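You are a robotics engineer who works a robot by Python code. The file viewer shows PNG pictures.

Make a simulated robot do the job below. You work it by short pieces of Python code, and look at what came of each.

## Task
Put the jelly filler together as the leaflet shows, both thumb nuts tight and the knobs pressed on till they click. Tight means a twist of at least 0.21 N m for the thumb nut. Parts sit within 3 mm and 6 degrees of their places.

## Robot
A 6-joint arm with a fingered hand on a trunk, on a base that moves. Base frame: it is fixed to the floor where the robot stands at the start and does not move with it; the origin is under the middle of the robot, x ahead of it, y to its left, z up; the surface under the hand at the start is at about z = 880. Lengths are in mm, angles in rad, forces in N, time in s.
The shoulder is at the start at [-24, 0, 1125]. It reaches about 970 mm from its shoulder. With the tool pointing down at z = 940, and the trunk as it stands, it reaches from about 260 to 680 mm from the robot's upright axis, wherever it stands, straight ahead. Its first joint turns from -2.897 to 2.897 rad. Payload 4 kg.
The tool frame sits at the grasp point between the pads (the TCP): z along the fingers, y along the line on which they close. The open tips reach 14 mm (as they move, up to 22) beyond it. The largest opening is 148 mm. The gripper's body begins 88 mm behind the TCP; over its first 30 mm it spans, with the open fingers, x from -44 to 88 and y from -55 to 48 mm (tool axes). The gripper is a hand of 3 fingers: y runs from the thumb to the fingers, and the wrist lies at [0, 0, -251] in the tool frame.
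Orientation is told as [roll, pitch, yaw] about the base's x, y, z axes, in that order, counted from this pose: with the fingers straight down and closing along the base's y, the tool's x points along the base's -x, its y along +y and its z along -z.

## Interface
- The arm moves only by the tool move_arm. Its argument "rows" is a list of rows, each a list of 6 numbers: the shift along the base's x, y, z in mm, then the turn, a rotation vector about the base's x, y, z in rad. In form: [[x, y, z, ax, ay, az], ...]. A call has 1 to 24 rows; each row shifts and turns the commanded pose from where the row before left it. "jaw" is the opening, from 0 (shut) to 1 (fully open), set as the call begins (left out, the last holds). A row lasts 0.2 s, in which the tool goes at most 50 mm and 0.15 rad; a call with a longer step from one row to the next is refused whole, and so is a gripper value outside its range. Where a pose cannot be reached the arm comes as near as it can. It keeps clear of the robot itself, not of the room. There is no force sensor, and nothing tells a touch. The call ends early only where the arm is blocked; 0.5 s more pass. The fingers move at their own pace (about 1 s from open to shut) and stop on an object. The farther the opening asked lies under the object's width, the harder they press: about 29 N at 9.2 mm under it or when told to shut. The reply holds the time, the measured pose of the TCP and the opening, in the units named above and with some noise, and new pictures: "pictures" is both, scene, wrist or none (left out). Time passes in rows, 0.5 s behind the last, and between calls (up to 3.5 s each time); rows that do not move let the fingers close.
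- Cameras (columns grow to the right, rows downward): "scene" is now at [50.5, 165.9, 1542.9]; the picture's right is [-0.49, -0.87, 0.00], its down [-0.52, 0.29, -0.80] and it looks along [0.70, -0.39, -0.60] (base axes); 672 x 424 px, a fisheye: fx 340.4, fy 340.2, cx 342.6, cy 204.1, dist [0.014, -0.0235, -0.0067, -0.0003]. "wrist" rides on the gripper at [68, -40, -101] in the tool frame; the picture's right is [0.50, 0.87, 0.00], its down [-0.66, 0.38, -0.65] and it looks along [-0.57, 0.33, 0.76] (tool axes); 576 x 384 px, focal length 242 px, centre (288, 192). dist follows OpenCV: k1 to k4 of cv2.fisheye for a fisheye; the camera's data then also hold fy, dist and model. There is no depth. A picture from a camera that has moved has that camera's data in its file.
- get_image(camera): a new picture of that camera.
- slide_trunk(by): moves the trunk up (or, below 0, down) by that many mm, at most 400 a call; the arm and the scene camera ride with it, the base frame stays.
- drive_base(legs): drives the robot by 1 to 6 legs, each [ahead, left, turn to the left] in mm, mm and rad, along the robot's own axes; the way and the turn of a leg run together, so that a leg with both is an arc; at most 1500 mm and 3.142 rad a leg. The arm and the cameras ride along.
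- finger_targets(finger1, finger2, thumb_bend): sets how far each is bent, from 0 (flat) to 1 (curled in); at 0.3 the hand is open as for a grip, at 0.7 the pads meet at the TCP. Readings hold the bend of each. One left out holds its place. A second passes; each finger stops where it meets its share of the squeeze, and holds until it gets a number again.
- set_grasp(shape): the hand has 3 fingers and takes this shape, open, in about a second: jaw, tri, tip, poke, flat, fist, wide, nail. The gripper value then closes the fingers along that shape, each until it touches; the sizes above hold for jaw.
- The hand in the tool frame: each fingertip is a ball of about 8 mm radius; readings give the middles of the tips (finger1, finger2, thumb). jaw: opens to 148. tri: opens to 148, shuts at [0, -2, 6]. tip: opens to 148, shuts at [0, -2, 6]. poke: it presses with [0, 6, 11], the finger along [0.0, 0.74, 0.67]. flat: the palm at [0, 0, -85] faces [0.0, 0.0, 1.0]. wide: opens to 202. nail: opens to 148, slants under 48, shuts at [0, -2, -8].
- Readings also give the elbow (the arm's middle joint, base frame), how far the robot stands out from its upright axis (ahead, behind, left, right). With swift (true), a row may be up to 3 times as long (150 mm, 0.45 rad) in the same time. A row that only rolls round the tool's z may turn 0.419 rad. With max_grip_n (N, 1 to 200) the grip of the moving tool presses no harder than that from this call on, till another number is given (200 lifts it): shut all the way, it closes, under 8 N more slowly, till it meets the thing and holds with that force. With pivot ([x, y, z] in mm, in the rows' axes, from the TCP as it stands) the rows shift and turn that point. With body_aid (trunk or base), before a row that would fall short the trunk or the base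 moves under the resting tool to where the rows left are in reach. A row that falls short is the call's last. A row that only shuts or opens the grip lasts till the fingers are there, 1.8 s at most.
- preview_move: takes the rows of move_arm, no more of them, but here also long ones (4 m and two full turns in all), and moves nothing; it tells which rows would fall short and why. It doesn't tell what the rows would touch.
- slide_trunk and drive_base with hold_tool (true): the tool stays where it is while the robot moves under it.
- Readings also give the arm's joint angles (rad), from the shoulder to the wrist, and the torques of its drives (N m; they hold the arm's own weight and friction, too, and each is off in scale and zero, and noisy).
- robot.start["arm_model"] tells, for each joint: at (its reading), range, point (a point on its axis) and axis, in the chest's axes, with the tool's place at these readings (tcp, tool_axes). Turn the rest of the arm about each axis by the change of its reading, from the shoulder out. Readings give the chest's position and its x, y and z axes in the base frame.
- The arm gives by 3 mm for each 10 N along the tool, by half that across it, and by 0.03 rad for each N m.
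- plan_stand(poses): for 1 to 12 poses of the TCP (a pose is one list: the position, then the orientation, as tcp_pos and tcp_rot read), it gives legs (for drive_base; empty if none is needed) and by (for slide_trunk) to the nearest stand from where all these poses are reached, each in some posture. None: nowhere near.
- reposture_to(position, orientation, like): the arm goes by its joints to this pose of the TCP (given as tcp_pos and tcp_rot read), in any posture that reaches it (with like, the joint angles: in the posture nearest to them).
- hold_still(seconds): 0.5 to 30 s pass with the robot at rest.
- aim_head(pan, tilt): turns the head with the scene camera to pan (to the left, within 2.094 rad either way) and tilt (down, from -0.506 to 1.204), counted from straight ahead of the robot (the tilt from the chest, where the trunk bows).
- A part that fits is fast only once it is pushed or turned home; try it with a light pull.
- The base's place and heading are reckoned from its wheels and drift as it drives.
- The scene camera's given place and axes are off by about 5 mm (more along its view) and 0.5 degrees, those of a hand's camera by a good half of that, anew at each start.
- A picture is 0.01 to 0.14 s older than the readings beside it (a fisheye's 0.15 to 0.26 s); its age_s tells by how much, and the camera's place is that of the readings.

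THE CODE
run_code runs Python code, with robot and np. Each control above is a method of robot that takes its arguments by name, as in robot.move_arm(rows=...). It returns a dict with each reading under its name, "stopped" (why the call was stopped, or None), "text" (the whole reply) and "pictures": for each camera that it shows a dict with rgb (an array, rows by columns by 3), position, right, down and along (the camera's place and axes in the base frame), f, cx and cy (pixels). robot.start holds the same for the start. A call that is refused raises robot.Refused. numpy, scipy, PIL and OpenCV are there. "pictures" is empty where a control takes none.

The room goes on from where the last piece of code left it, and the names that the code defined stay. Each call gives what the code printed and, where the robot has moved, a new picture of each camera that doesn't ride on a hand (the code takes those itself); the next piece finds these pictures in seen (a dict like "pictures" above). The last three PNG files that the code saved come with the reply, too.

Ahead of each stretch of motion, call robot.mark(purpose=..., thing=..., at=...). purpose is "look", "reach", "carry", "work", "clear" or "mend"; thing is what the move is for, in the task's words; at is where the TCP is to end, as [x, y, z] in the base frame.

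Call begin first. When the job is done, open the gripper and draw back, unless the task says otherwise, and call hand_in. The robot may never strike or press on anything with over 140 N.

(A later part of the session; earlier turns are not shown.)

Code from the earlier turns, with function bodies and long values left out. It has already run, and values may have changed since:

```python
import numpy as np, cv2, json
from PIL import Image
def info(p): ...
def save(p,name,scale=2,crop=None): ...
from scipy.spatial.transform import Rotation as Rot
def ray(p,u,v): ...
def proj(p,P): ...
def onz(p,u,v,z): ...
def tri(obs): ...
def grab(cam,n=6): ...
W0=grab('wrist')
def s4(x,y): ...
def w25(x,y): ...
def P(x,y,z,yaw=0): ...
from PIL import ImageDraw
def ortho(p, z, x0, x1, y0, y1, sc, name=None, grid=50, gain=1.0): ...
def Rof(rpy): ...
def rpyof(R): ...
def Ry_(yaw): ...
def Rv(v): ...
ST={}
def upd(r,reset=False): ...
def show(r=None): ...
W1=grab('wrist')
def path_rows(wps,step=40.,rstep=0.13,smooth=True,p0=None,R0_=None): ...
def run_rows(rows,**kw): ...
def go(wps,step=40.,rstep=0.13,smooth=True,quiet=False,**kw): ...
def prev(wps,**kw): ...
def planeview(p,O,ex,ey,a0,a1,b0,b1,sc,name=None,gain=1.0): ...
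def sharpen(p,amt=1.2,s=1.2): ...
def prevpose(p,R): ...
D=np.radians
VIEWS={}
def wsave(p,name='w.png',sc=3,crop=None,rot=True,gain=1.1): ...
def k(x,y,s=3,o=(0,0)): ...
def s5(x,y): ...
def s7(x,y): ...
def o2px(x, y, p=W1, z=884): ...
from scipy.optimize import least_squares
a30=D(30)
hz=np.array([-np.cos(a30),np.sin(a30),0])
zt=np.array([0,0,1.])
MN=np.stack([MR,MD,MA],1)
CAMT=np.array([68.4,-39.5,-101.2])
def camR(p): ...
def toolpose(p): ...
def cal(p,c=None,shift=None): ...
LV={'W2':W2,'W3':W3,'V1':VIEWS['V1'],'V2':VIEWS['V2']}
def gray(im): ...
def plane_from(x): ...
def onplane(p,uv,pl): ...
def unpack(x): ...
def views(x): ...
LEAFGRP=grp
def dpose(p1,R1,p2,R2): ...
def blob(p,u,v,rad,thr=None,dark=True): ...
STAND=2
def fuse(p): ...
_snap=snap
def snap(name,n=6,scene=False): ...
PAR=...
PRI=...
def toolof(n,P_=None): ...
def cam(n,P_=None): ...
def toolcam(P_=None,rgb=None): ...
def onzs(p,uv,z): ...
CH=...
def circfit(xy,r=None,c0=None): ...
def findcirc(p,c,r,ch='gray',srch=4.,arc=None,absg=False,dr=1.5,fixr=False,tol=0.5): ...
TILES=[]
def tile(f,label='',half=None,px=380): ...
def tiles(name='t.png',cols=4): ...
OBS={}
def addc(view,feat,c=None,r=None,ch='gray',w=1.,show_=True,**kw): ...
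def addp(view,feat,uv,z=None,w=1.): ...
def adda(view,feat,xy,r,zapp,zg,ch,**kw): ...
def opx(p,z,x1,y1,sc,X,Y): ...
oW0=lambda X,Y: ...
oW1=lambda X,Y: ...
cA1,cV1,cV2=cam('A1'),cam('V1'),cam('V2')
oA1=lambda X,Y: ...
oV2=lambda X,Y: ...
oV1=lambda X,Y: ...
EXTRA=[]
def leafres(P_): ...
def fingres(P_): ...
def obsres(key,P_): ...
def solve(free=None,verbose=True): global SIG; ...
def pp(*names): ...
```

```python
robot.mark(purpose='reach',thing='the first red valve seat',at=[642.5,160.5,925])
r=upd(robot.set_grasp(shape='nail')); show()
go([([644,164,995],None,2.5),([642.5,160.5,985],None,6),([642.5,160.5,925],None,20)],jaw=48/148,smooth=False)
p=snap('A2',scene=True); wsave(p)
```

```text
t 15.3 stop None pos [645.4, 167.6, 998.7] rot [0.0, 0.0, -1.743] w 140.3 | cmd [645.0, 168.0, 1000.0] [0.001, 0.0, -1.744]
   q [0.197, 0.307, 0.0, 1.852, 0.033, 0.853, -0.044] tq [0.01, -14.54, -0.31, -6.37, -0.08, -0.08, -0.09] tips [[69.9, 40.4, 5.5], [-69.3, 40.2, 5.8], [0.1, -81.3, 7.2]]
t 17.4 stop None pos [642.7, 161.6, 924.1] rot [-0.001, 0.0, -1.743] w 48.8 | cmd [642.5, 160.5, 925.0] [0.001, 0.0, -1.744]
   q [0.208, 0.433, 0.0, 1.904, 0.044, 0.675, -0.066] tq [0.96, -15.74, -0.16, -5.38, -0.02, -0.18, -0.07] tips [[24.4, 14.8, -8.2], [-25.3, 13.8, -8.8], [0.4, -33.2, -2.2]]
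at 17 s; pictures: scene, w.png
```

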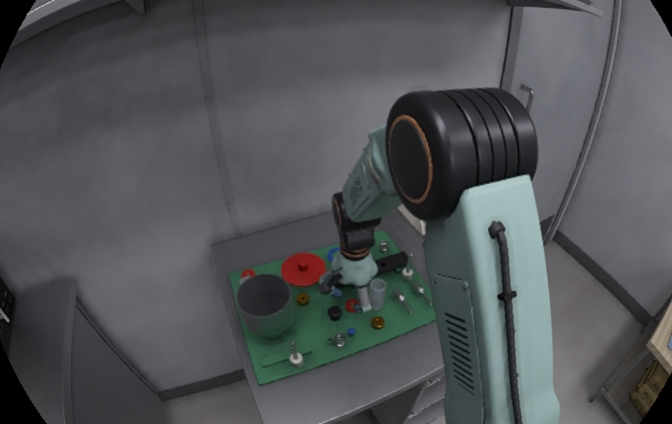

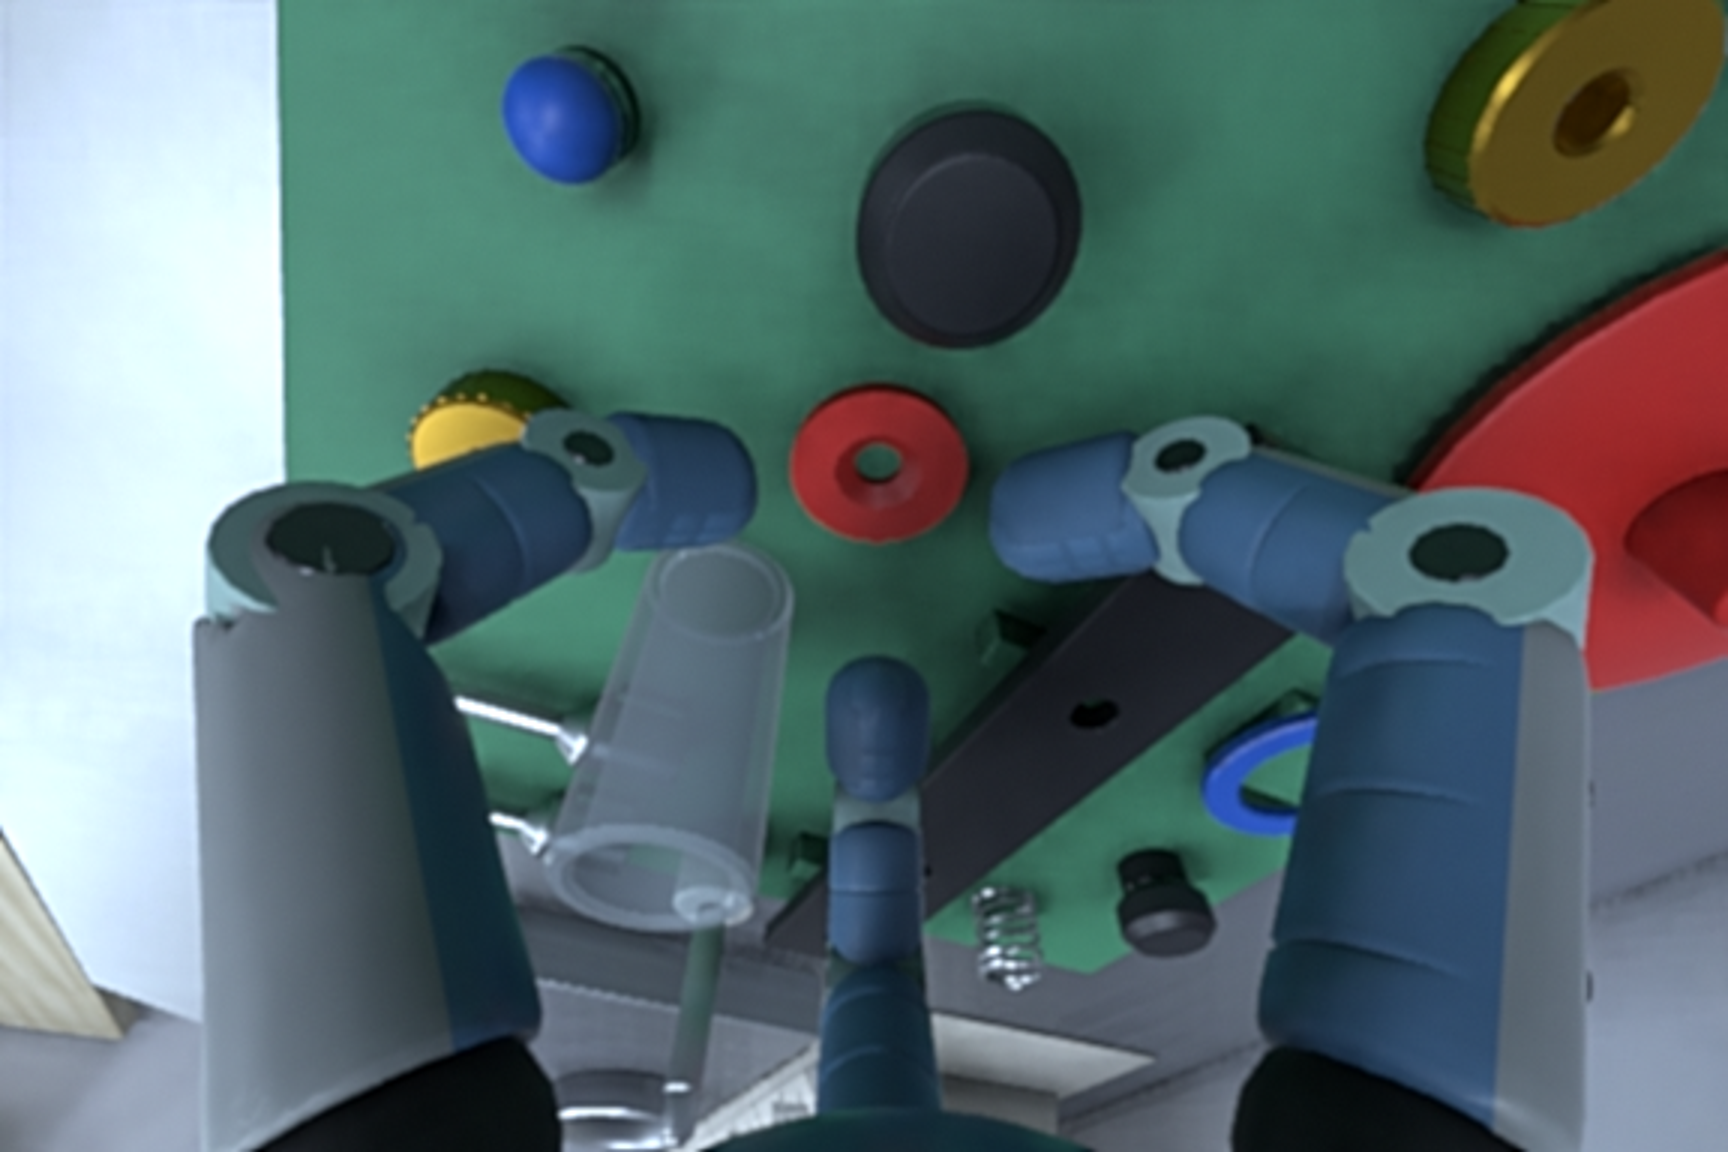

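```python
addc('A2','seat1',ch='red',srch=3,arc=[(170,410)]); addc('A1','seat1',ch='red',srch=3,arc=[(170,410)])
addc('A2','nut2',[716,255.8,904],14.7,'red',srch=5,arc=[(-110,40)],w=.5)
for v in('A1','A2'):
    addc(v,'knob1',[638.5,211.5,920],15,'green',srch=6,absg=True,dr=2,arc=[(150,400)])
addc('A2','bar1',ch='notgreen',srch=3,arc=[(-60,10)],w=.3)
addp('A2','bh2',k(1094,714),w=.6); addp('A2','ball1',k(562,119),w=.6); addp('A2','matBR',k(1090,972),w=.6)
tiles(); solve(); pp('mount','seat1','nut1','nut2','knob1','bar1','ball1','matBR','sL','sR')
def joint(p,uv,fing,off=8.5):
    t=toolcam(); rad=np.array([0,-1,0.]) if fing=='t' else np.array([np.cos(a30),.5,0]); n=np.array([1,0,0.]) if fing=='t' else np.array([.5,-np.cos(a30),0])
    d=ray(t,*uv); s=(off-t['position']@n)/(d@n); X=t['position']+s*d; return np.round([X@rad,X[2]],1).tolist()
for n,tj,fj in [('W1',[(115.2,112.6),(102,179.5)],[(475.8,115.5),(495.6,184.1)]),('A1',[k(611,454),k(363,540)],[k(1196,420),k(1392,553)]),('W2',[(256.5,171.4),(190,190.6)],[(339.5,162),(397.2,194.2)]),('A2',[k(588,448),k(330,537)],[k(1180,454),k(1458,552)])]:
    print(n,'thumb',[joint(0,u,'t') for u in tj],'f1',[joint(0,u,'f') for u in fj])
wsave(VIEWS['A2'],'w.png',7,(170,120,410,280),gain=1.4)
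```

```text
cost 73.4 worst [(1.0, ('A1', 'pist2top')), (0.8, ('W1', 'pist2top')), (0.6, ('V2', 'pist2top')), (0.6, ('A1', 'ball1'))]
mount     [-2.26, -3.29, -0.2, -2.52, -1.91, -8.68, -0.62] +- [0.4, 1.2, 1.0, 1.5, 2.0, 1.4, 1.8]
seat1     [642.62, 161.08, 896.49, 18.3] +- [0.5, 0.8, 1.8, 0.2]
nut1      [570.42, 140.14, 905.01, 14.58] +- [0.6, 1.1, 2.2, 0.2]
nut2      [712.92, 255.67, 903.97, 14.96] +- [1.3, 0.7, 2.1, 0.3]
knob1     [635.92, 212.91, 916.86, 15.61] +- [0.6, 0.7, 2.4, 0.3]
bar1      [619.68, 111.68, 965.12, 17.92] +- [0.5, 0.8, 1.5, 0.2]
ball1     [577.79, 204.39, 903.69] +- [0.7, 0.8, 2.3]
matBR     [832.79, -61.43, 889.62] +- [2.7, 3.1, 2.6]
sL        [557.12, -173.66, 930.01, 20.65] +- [0.6, 1.3, 2.2, 0.2]
sR        [542.17, -261.64, 931.13, 20.3] +- [0.7, 1.7, 2.2, 0.2]
W1 thumb [[78.2, -17.0], [66.3, -47.4]] f1 [[78.0, -16.8], [66.7, -48.2]]
A1 thumb [[46.6, -16.3], [62.7, -45.2]] f1 [[53.0, -11.7], [60.7, -44.5]]
W2 thumb [[23.7, -13.9], [44.7, -39.3]] f1 [[28.2, -9.5], [43.5, -39.4]]
A2 thumb [[49.5, -17.2], [65.0, -46.2]] f1 [[49.1, -17.2], [65.0, -47.0]]
at 17 s; pictures: t.png, w.png
```

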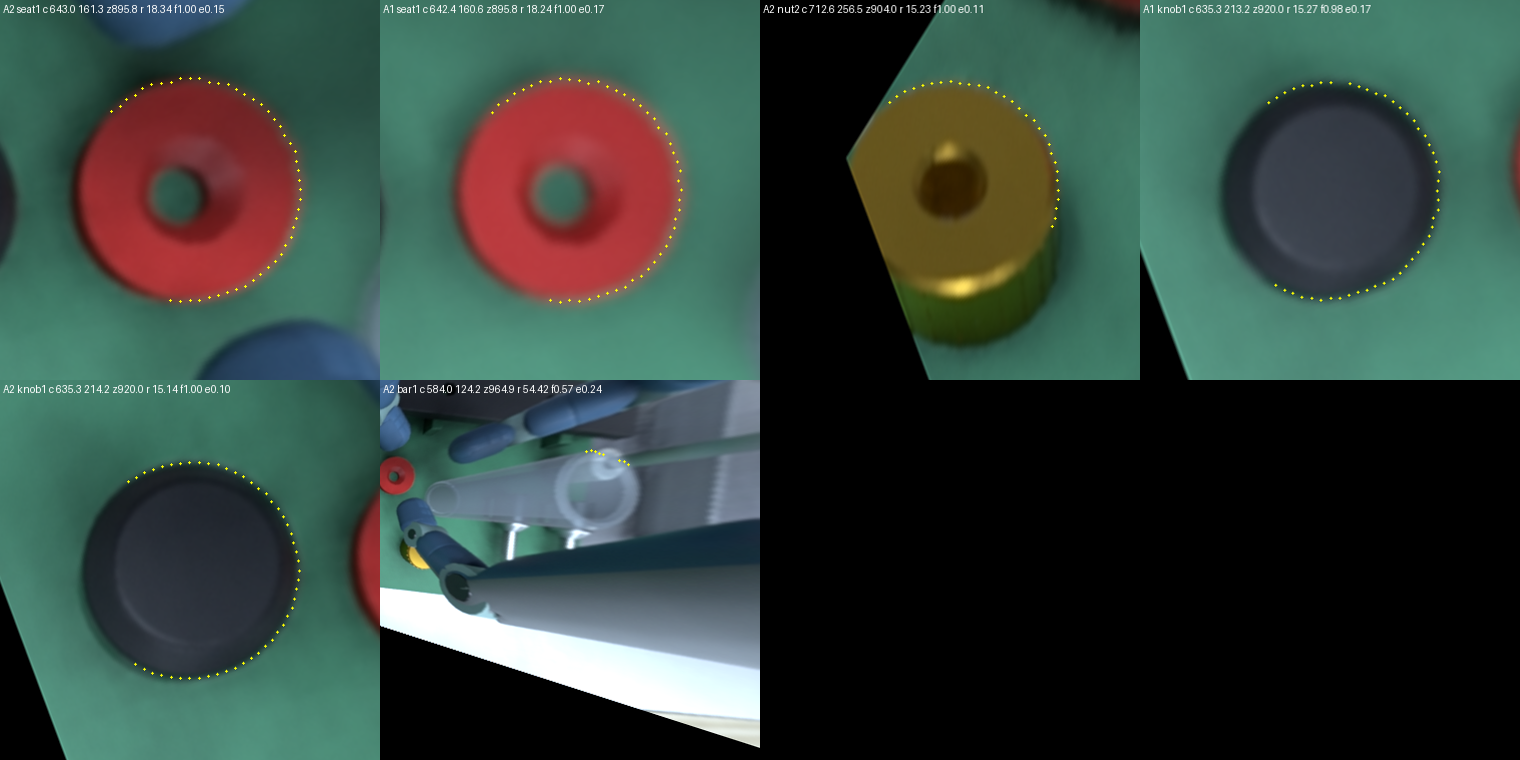

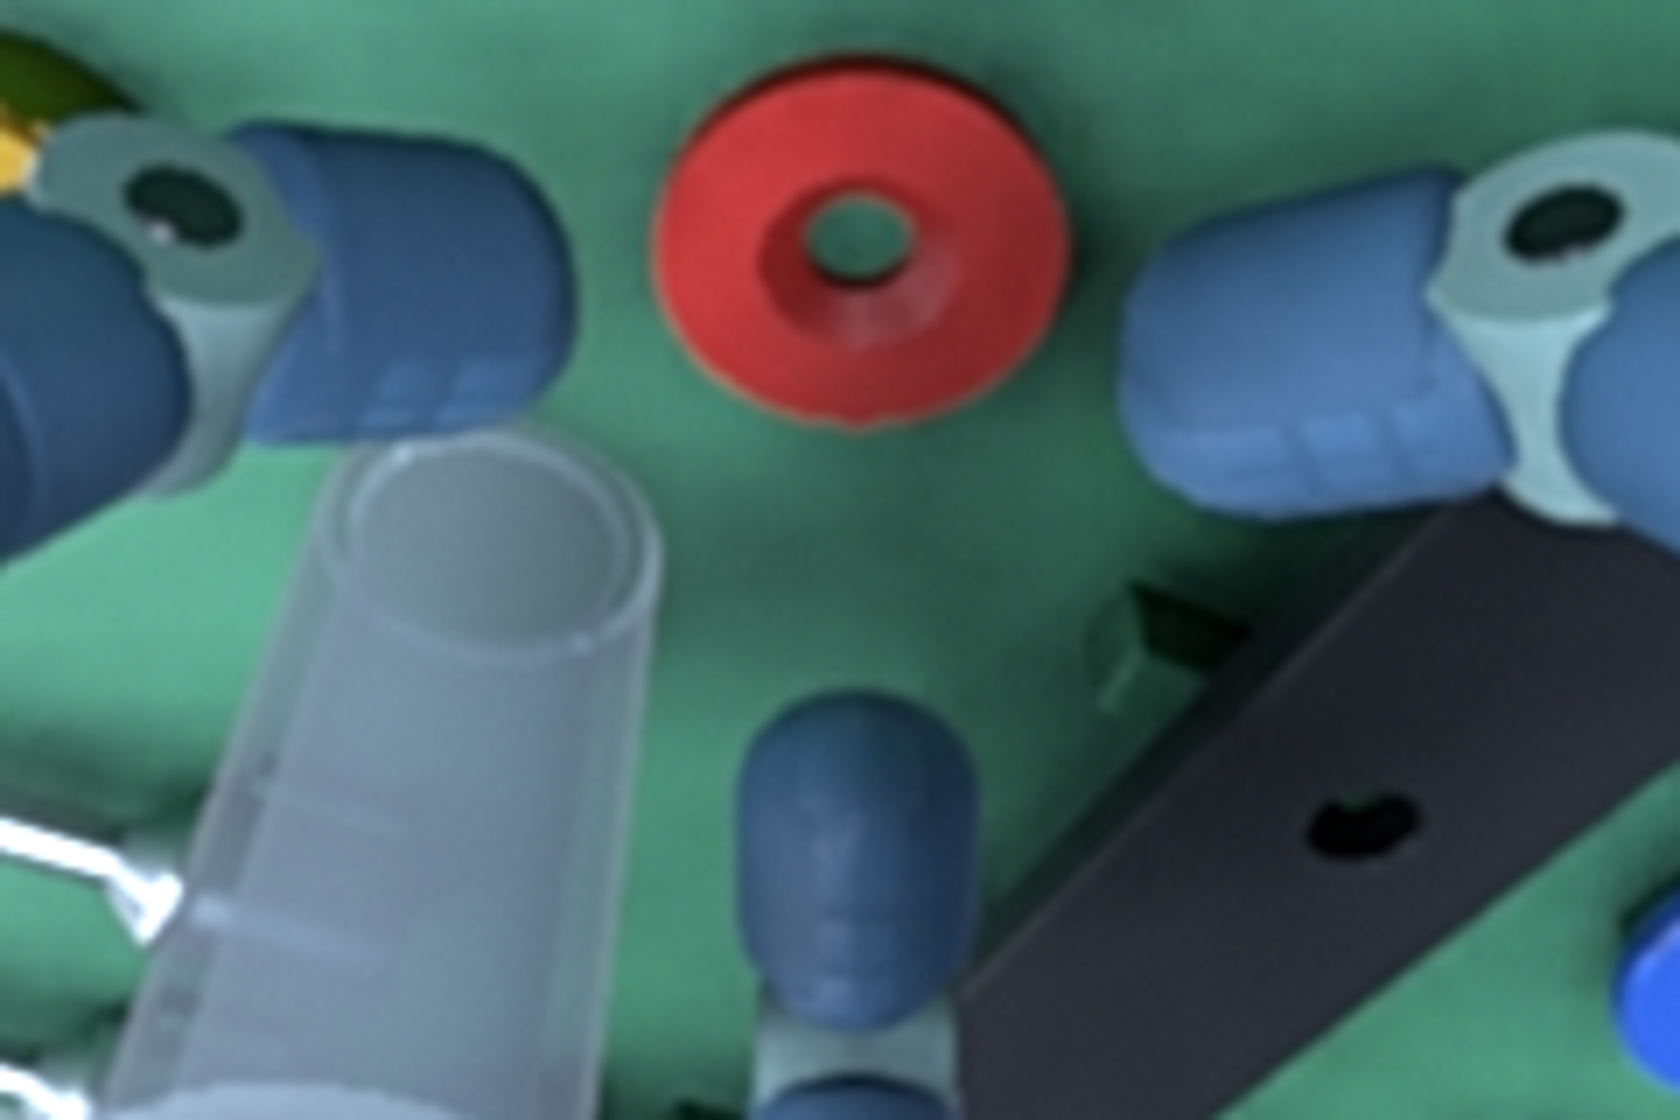

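```python
del OBS[('A2','bar1')]
RXn=Rv([D(7.5),0,0]); GN=np.array([0,-3.1,-6.2])
Rg=Ry_(D(-100))@RXn
tgt=np.array([642.6,160.9,898.5])-Rg@GN
robot.mark(purpose='reach',thing='the first red valve seat',at=tgt.tolist())
go([(tgt+[0,0,8],Rg,12),(tgt,None,4)],rstep=.07,smooth=False)
p=snap('A3'); wsave(p,'w.png',5,(130,90,450,300),gain=1.4)
print(toolof('A3')[0]-ST['cp'])
print([blob(VIEWS[n],*k(*a),r_)[0].round(1).tolist() for n in('A2','A3') for a,r_ in[((588,448),12),((1180,454),12)]])
```

```text
t 18.7 stop None pos [645.5, 161.2, 891.7] rot [-0.131, -0.004, -1.741] w 48.5 | cmd [644.8, 160.5, 891.9] [-0.131, 0.0, -1.745]
   q [0.202, 0.564, 0.0, 1.78, 0.026, 0.798, -0.047] tq [0.5, -17.41, -0.12, -5.1, -0.08, -0.03, -0.02] tips [[26.9, 14.2, -8.8], [-27.6, 14.7, -7.8], [-0.6, -32.4, -8.6]]
[0.4 0.7 0.3]
[[195.8, 148.9], [392.8, 151.4], [188.4, 144.5], [400.5, 148.6]]
at 19 s; pictures: scene, w.png
```

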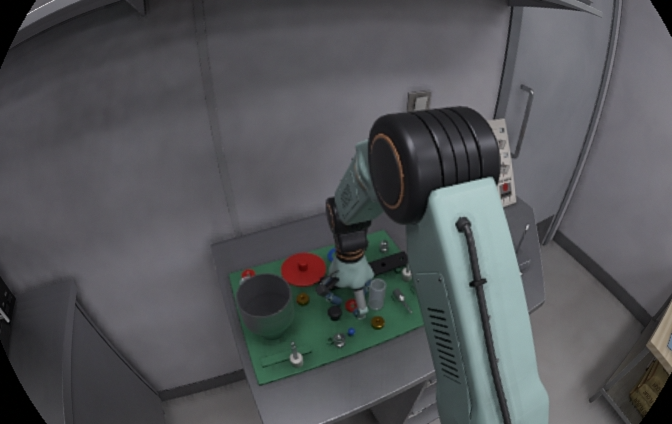

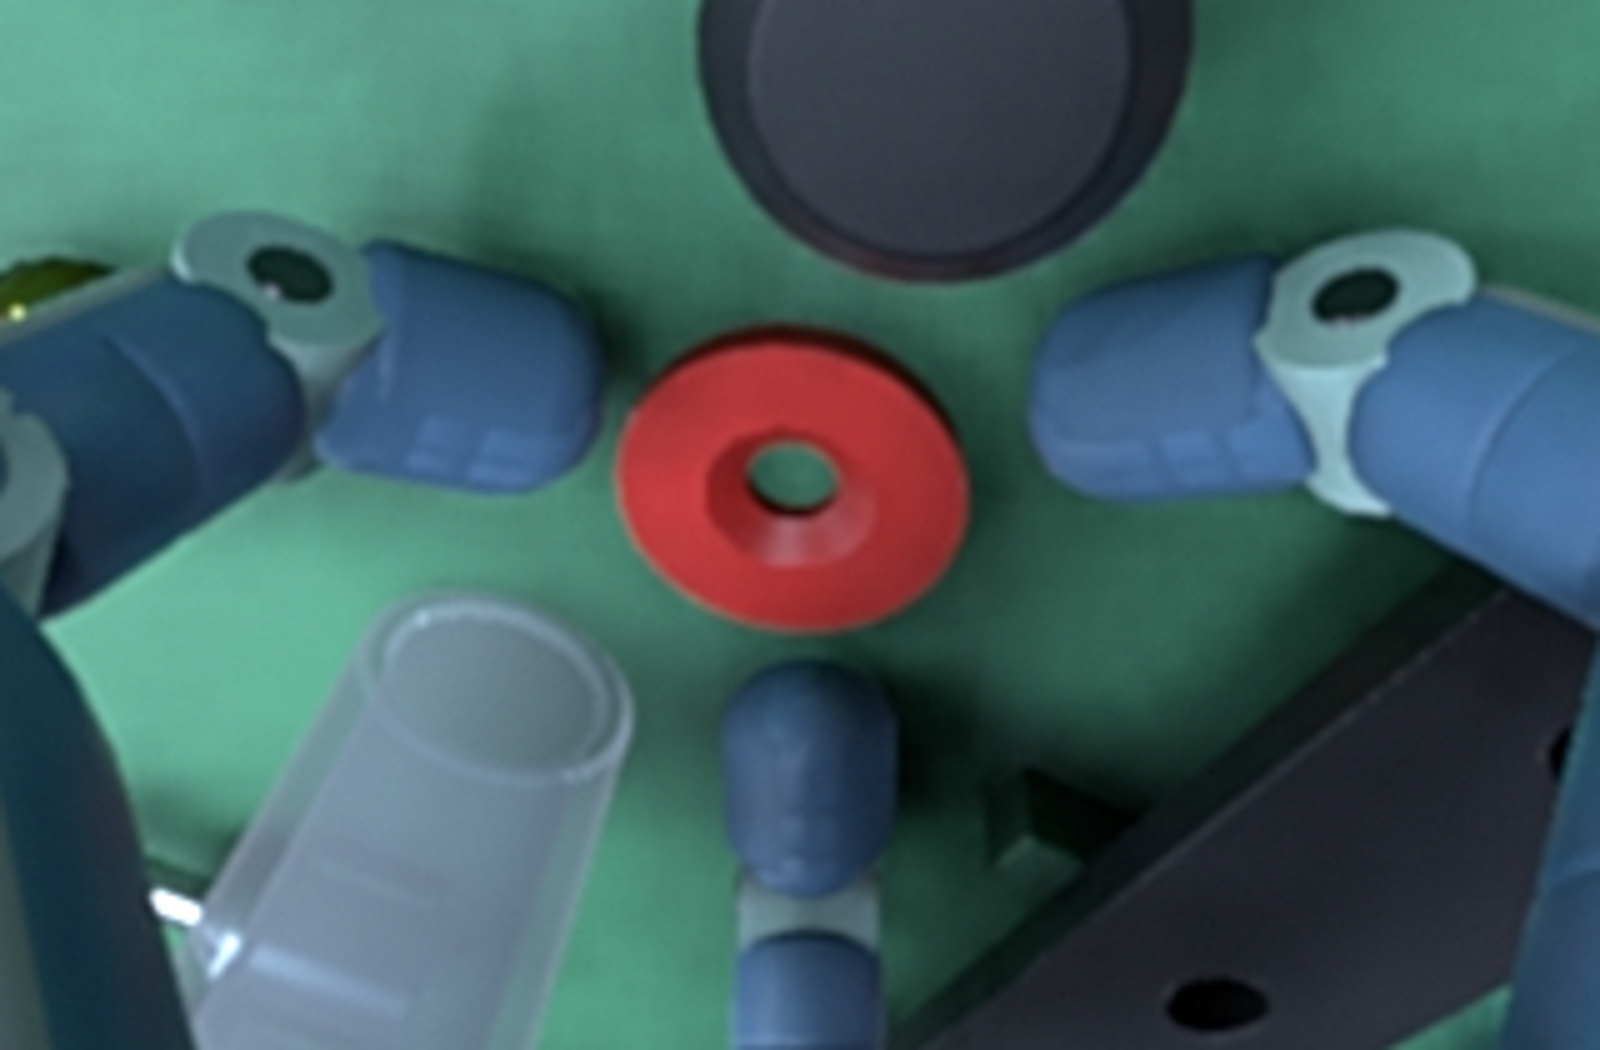

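```python
addc('A3','seat1',ch='red',srch=3,arc=[(170,410)]); addc('A3','knob1',ch='green',srch=3,absg=True,arc=[(150,240),(320,400)])
addp('A3','bh2',k(1217,1004,5,(130,90)),w=.6)
tiles(); solve(); pp('mount','seat1','knob1','bh2','v_A3','sL','sR')
print(toolof('A3')[0])
```

```text
cost 72.9 worst [(0.9, ('A1', 'pist2top')), (0.8, ('W1', 'pist2top')), (0.6, ('V2', 'pist2top')), (0.6, ('A1', 'ball1'))]
mount     [-2.32, -3.56, -0.03, -2.64, -1.53, -8.78, -0.63] +- [0.4, 1.1, 0.9, 1.4, 1.9, 1.4, 1.8]
seat1     [642.67, 161.0, 896.21, 18.24] +- [0.4, 0.7, 1.5, 0.1]
knob1     [636.05, 212.73, 915.95, 15.67] +- [0.5, 0.6, 1.7, 0.2]
bh2       [714.47, 122.73, 909.82] +- [1.2, 1.4, 1.8]
v_A3      [-0.19, 0.22, 0.01, -0.01, -0.02, 0.02] +- [0.3, 0.3, 0.4, 1.1, 1.1, 1.1]
sL        [557.18, -173.67, 929.63, 20.66] +- [0.6, 1.3, 2.1, 0.2]
sR        [542.24, -261.69, 930.73, 20.31] +- [0.7, 1.7, 2.1, 0.2]
[645.  161.5 892.2]
at 19 s; pictures: t.png
```

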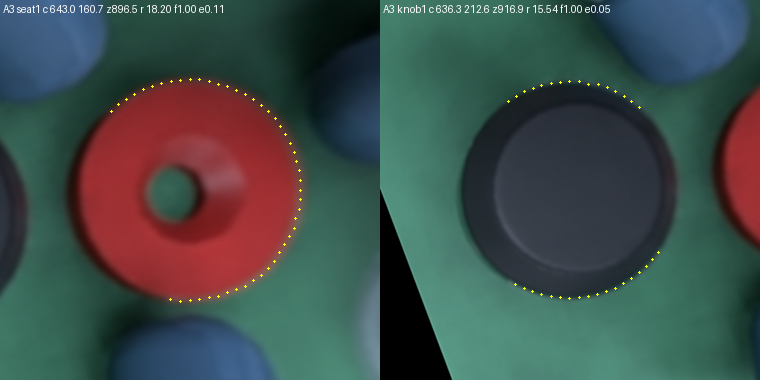

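```python
go([([642.5,160.6,890.0],Ry_(D(-100)))],rstep=.07,step=3,smooth=False)
p=snap('A4'); wsave(p,'w.png',5,(130,90,450,300),gain=1.4)
print(toolof('A4')[0]-ST['cp'])
print([blob(VIEWS[n],*a,r_)[0].round(1).tolist() for n in('A3','A4') for a,r_ in[((188,145),12),((400,149),12)]])
f=findcirc(p,PAR['seat1'][:3],18.2,'red',arc=[(170,410)]); print(f['c'],f['r'])
```

```text
t 19.5 stop None pos [642.4, 161.9, 888.4] rot [0.001, -0.004, -1.743] w 48.4 | cmd [642.5, 160.6, 890.0] [0.0, 0.0, -1.745]
   q [0.204, 0.501, 0.0, 1.915, 0.044, 0.593, -0.065] tq [0.28, -16.56, -0.21, -4.45, -0.15, 0.05, -0.01] tips [[27.0, 15.5, -7.6], [-27.3, 16.4, -8.7], [-0.6, -32.4, -8.6]]
[-0.1  1.1 -1.1]
[[187.7, 144.4], [400.5, 148.7], [187.3, 144.0], [400.6, 148.8]]
[642.  161.8 896.2] 17.9791159228071
at 19 s; pictures: scene, w.png
```

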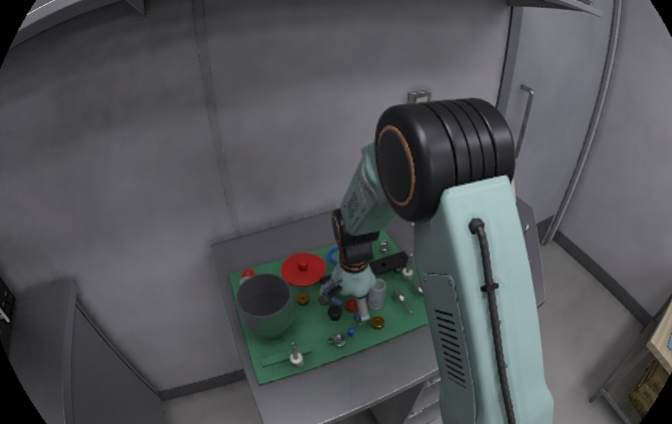

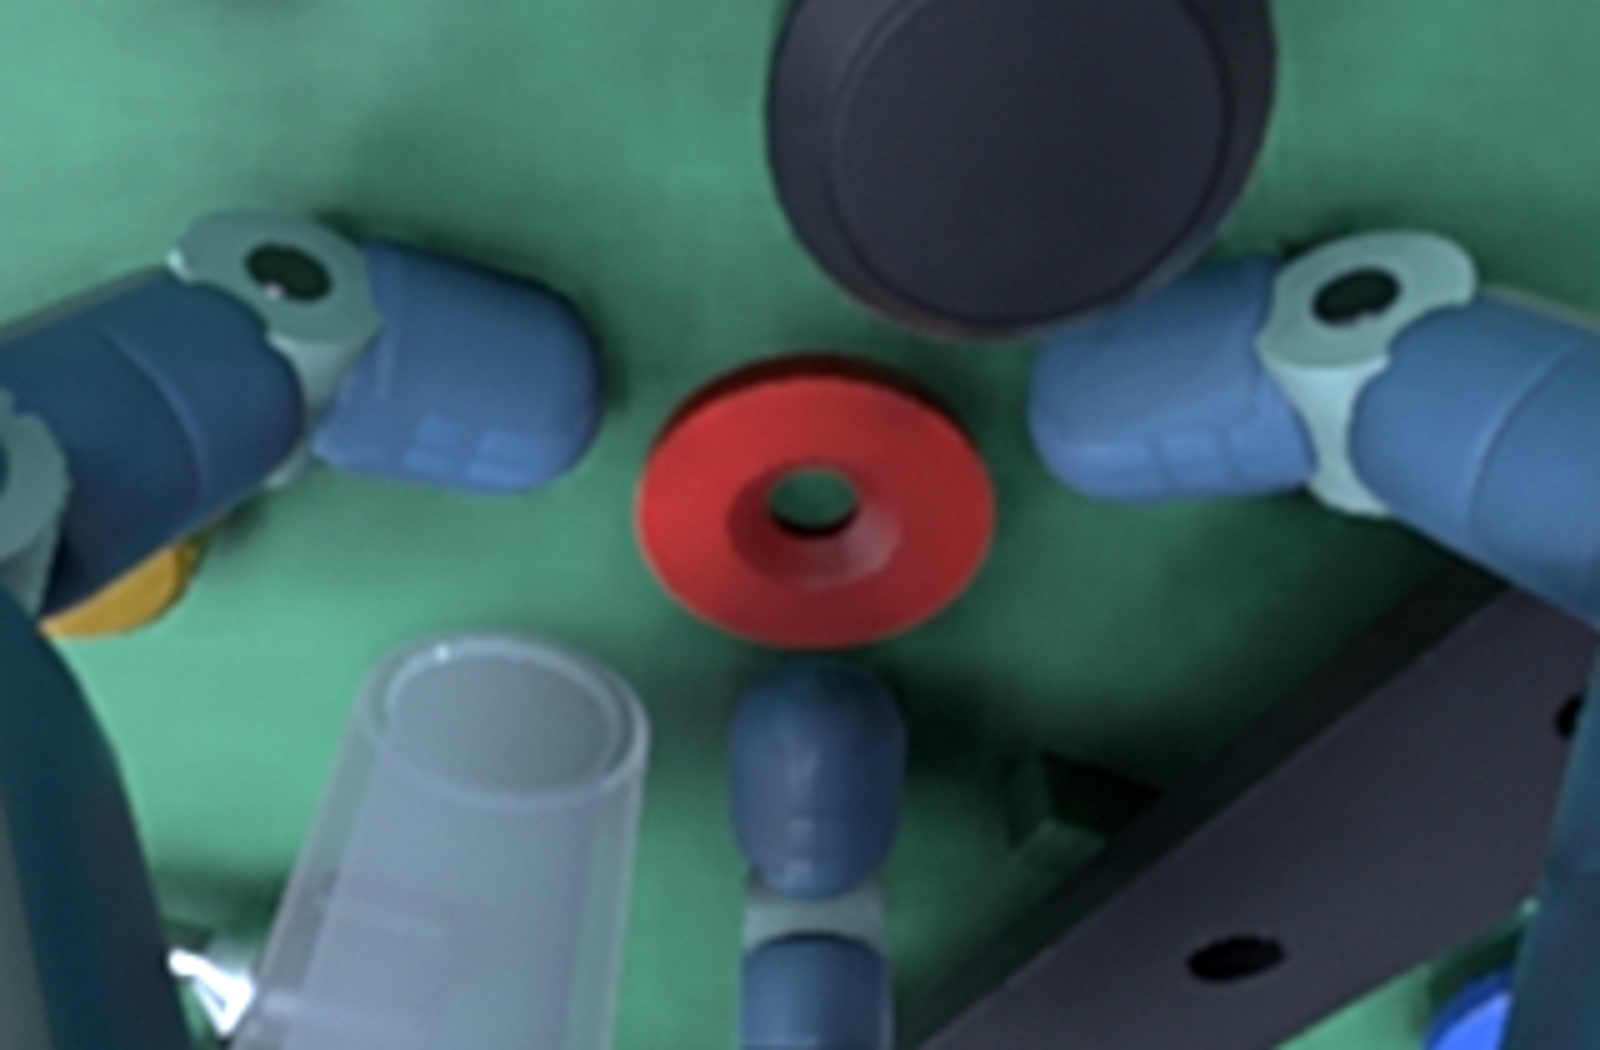

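```python
addc('A4','seat1',ch='red',srch=3,arc=[(170,410)],show_=False); addp('A4','bh2',k(1237,958,5,(130,90)),w=.6); solve(); pp('mount','seat1')
go([([642.5,160.2,887.0],None)],step=2,smooth=False)
p=snap('A5'); wsave(p,'w.png',5,(130,90,450,300),gain=1.4)
print(toolof('A5')[0]-ST['cp'])
print([blob(VIEWS[n],*a,r_)[0].round(1).tolist() for n in('A4','A5') for a,r_ in[((188,145),12),((400,149),12)]])
f=findcirc(p,PAR['seat1'][:3],18.2,'red',arc=[(170,410)]); print(f['c'],f['r'])
```

```text
cost 75.3 worst [(0.9, ('A1', 'pist2top')), (0.8, ('W1', 'pist2top')), (0.6, ('V2', 'pist2top')), (0.6, ('A1', 'ball1'))]
mount     [-2.25, -3.51, 0.02, -2.51, -1.88, -8.92, -0.83] +- [0.4, 1.1, 0.9, 1.4, 1.9, 1.4, 1.8]
seat1     [642.69, 160.75, 895.56, 18.28] +- [0.4, 0.7, 1.5, 0.1]
t 20.3 stop None pos [642.3, 162.2, 888.1] rot [0.001, -0.002, -1.743] w 48.4 | cmd [642.5, 160.2, 887.0] [0.0, 0.0, -1.745]
   q [0.204, 0.503, 0.0, 1.916, 0.045, 0.592, -0.066] tq [0.01, -13.35, -0.09, -3.46, -0.02, -0.08, -0.06] tips [[26.7, 16.3, -9.3], [-26.9, 15.9, -8.6], [-0.6, -32.4, -8.6]]
[-0.3  1.8  1.5]
[[187.3, 144.0], [400.6, 148.8], [187.4, 144.1], [400.9, 149.0]]
[642.3 161.3 895.6] 18.120440396555665
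at 20 s; pictures: scene, w.png
```

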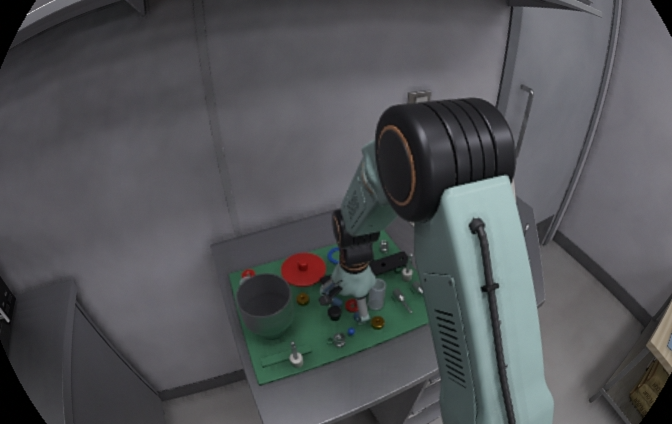

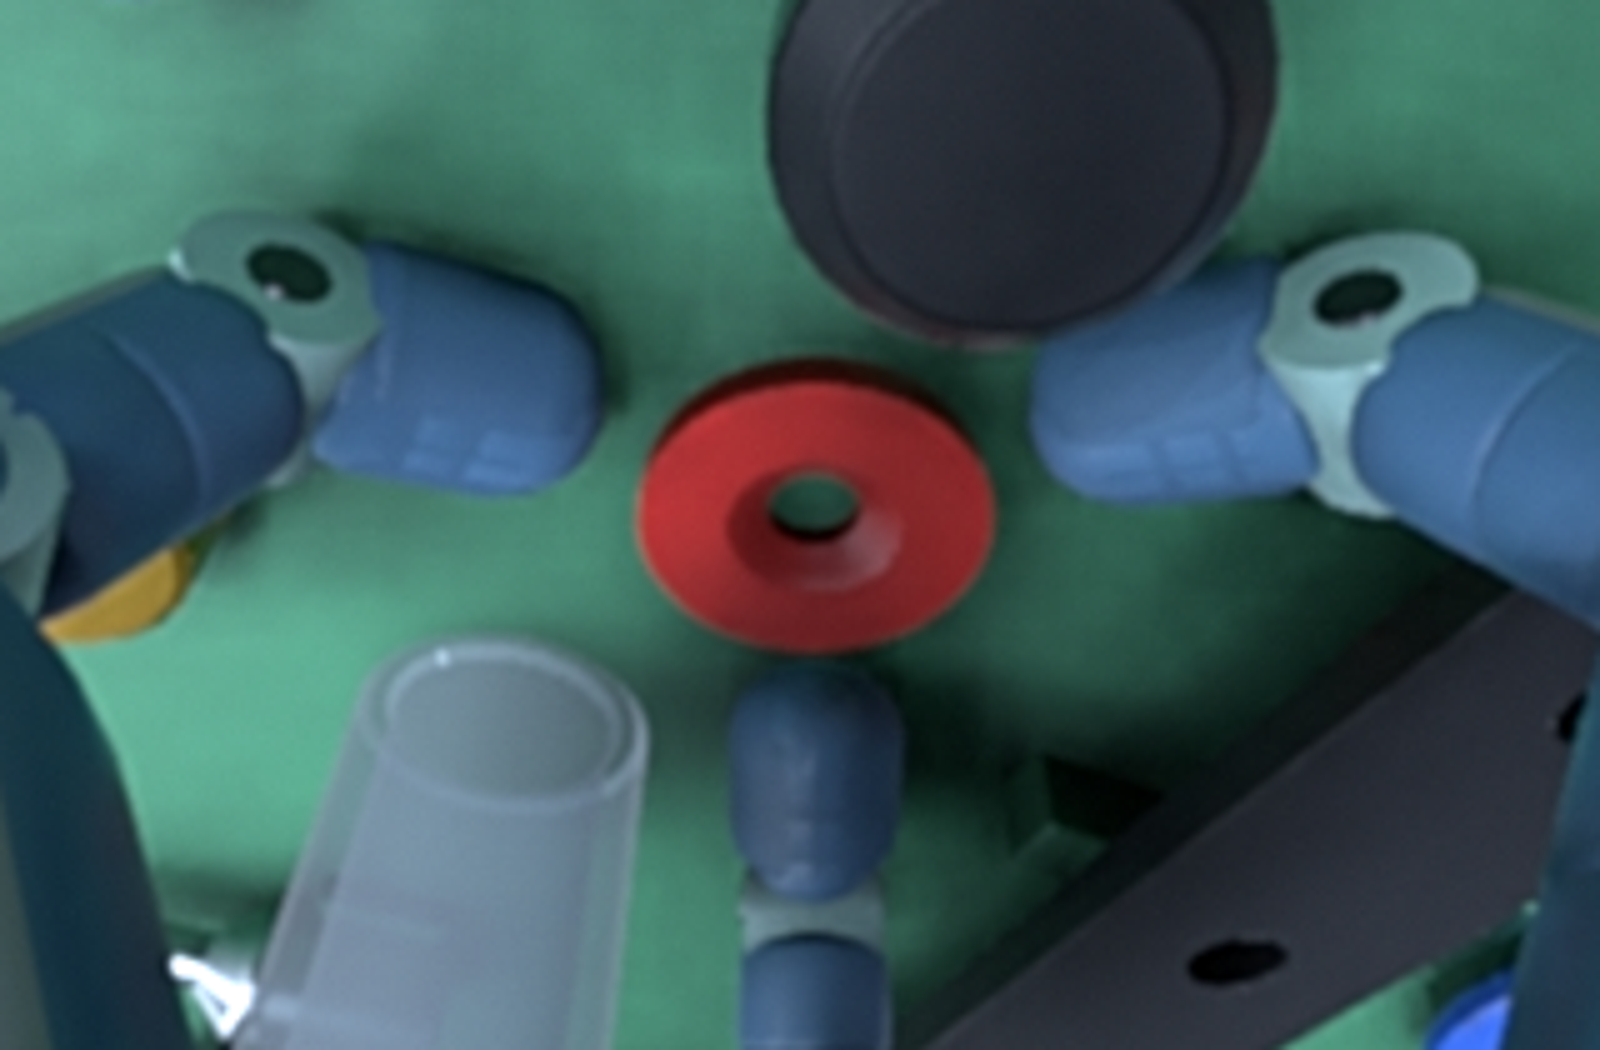

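```python
Z6=[0.]*6
run_rows([Z6],jaw=0.0,max_grip_n=5); show()
p=snap('A6'); wsave(p,'w1.png',5,(130,90,450,300),gain=1.4)
```

```text
t 21.0 stop None pos [643.2, 161.9, 889.2] rot [0.001, -0.004, -1.743] w 37.0 | cmd [642.5, 160.2, 887.0] [0.0, 0.0, -1.745]
   q [0.204, 0.503, 0.0, 1.915, 0.042, 0.593, -0.065] tq [0.1, -13.23, 0.05, -3.9, -0.17, -0.14, 0.0] tips [[22.2, 13.1, -8.8], [-21.7, 12.0, -8.9], [0.3, -24.5, -9.1]]
at 21 s; pictures: scene, w1.png
```

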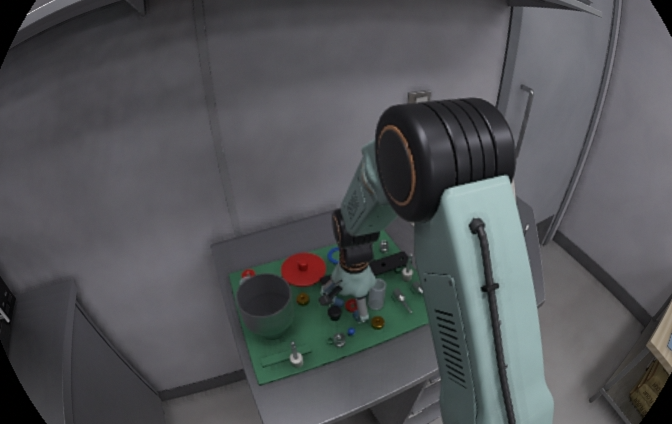

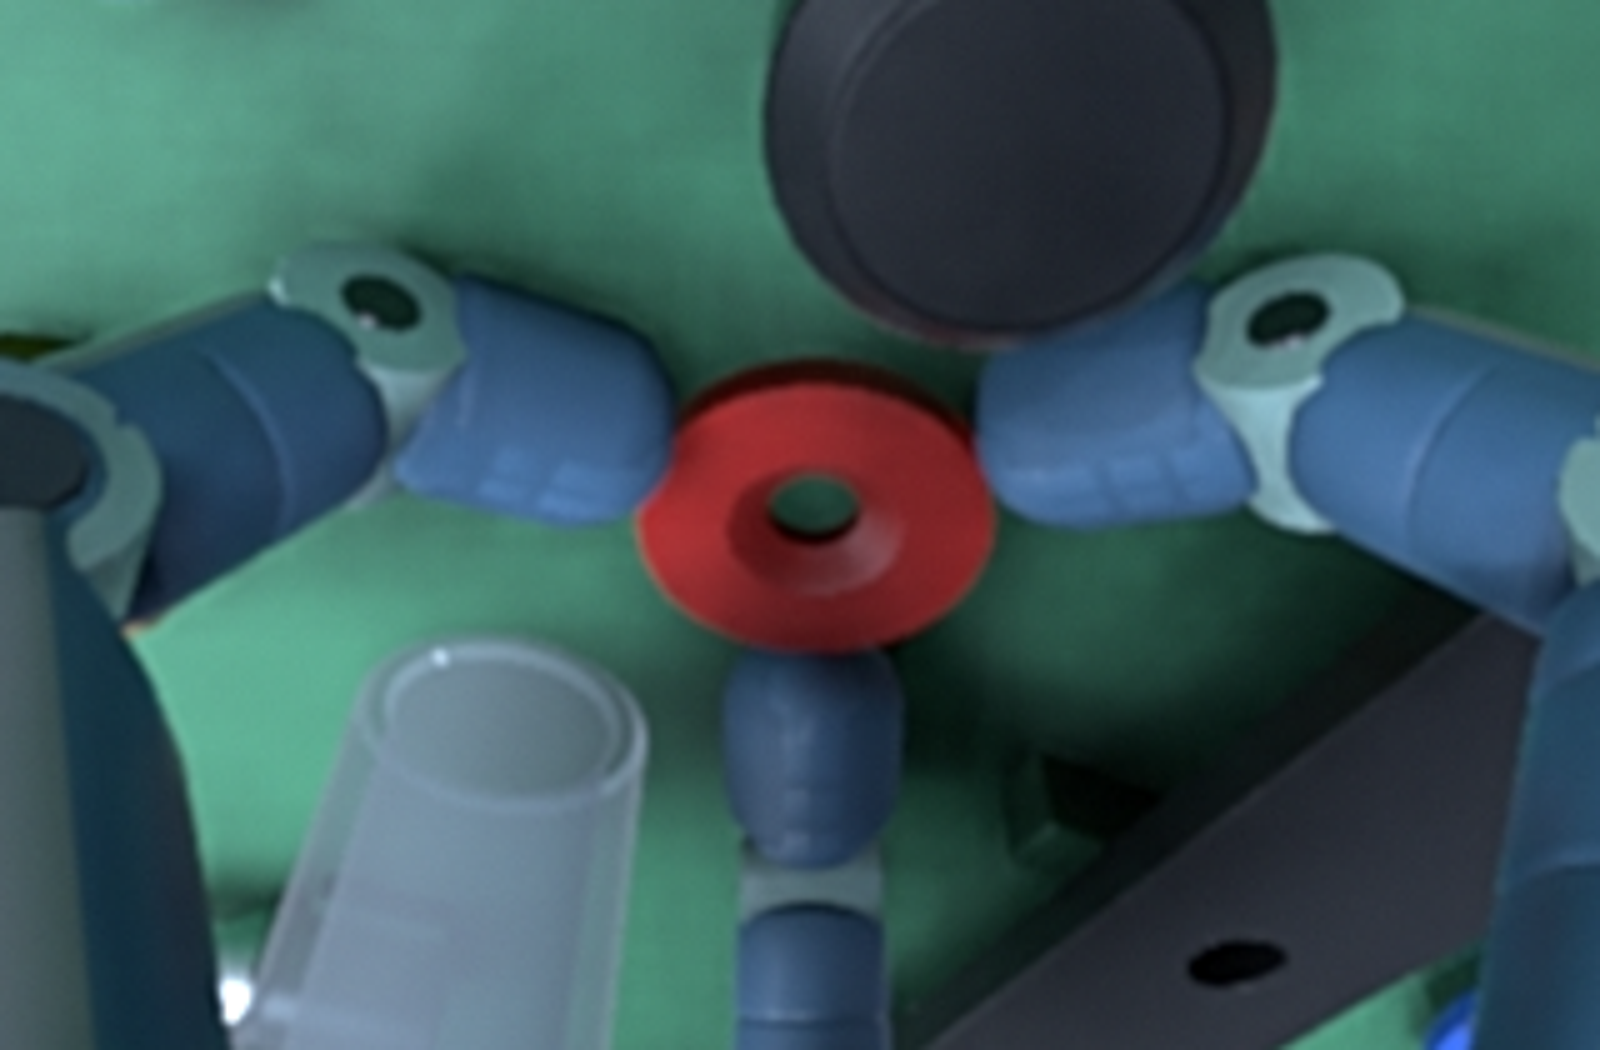

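```python
robot.mark(purpose='carry',thing='the first red valve seat',at=[642.5,160.2,920])
go([([642.5,160.2,895],None,4),([642.5,160.2,919],None,8)],smooth=False)
p=snap('A7'); wsave(p,'w1.png',5,(130,90,450,300),gain=1.4)
```

```text
t 22.5 stop None pos [640.9, 160.8, 918.6] rot [0.0, -0.004, -1.745] w 31.2 | cmd [642.5, 160.2, 919.0] [0.0, 0.0, -1.745]
   q [0.208, 0.443, 0.0, 1.909, 0.038, 0.658, -0.061] tq [0.28, -15.5, -0.12, -5.84, -0.03, 0.03, -0.06] tips [[19.8, 11.8, -9.5], [-19.3, 10.6, -9.4], [0.5, -23.2, -9.0]]
at 23 s; pictures: scene, w1.png
```

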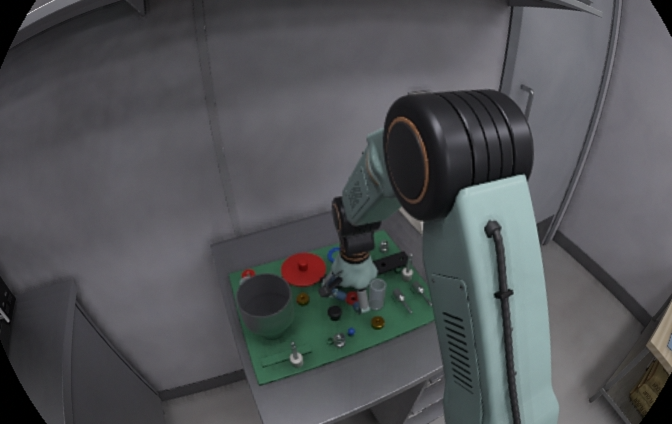

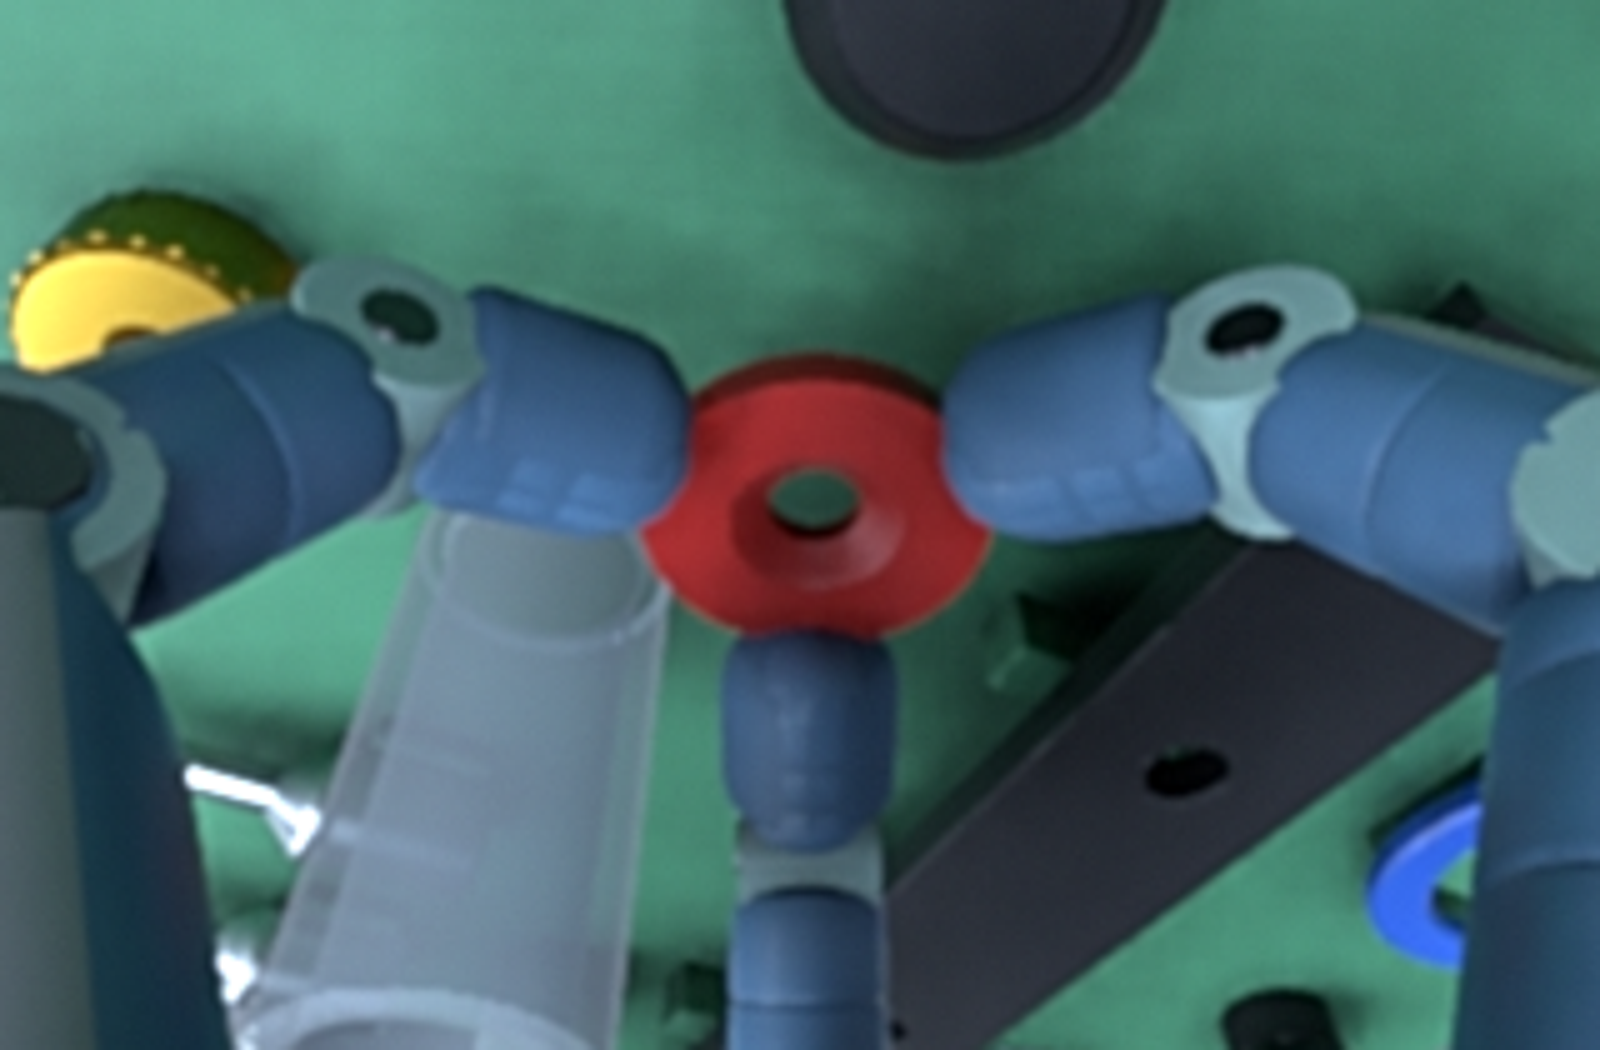

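```python
robot.mark(purpose='carry',thing='the first red valve seat',at=[542,-262,990])
go([([642,160,990],None,30),([625,90,1040],Ry_(D(-96))),([548,-235,1050],Ry_(D(-72))),([542.2,-262,1030],Ry_(D(-70)),25),([542.2,-262,990],None,20)],step=42)
p=snap('B1'); wsave(p)
PRI['seat1']=(np.r_[PAR['seat1'][:2],893.3,18.3],np.array([50,50,.7,20]))
```

```text
t 26.6 stop None pos [542.0, -261.9, 989.8] rot [-0.001, -0.004, -1.22] w 31.1 | cmd [542.2, -262.0, 990.0] [0.0, 0.0, -1.222]
   q [0.981, 0.763, 0.0, 1.157, 0.12, 1.148, -1.374] tq [2.12, -21.3, -0.38, -6.74, -0.12, -0.13, -0.07] tips [[19.8, 11.8, -9.5], [-19.3, 10.6, -9.4], [0.5, -23.2, -9.0]]
at 27 s; pictures: scene, w.png
```

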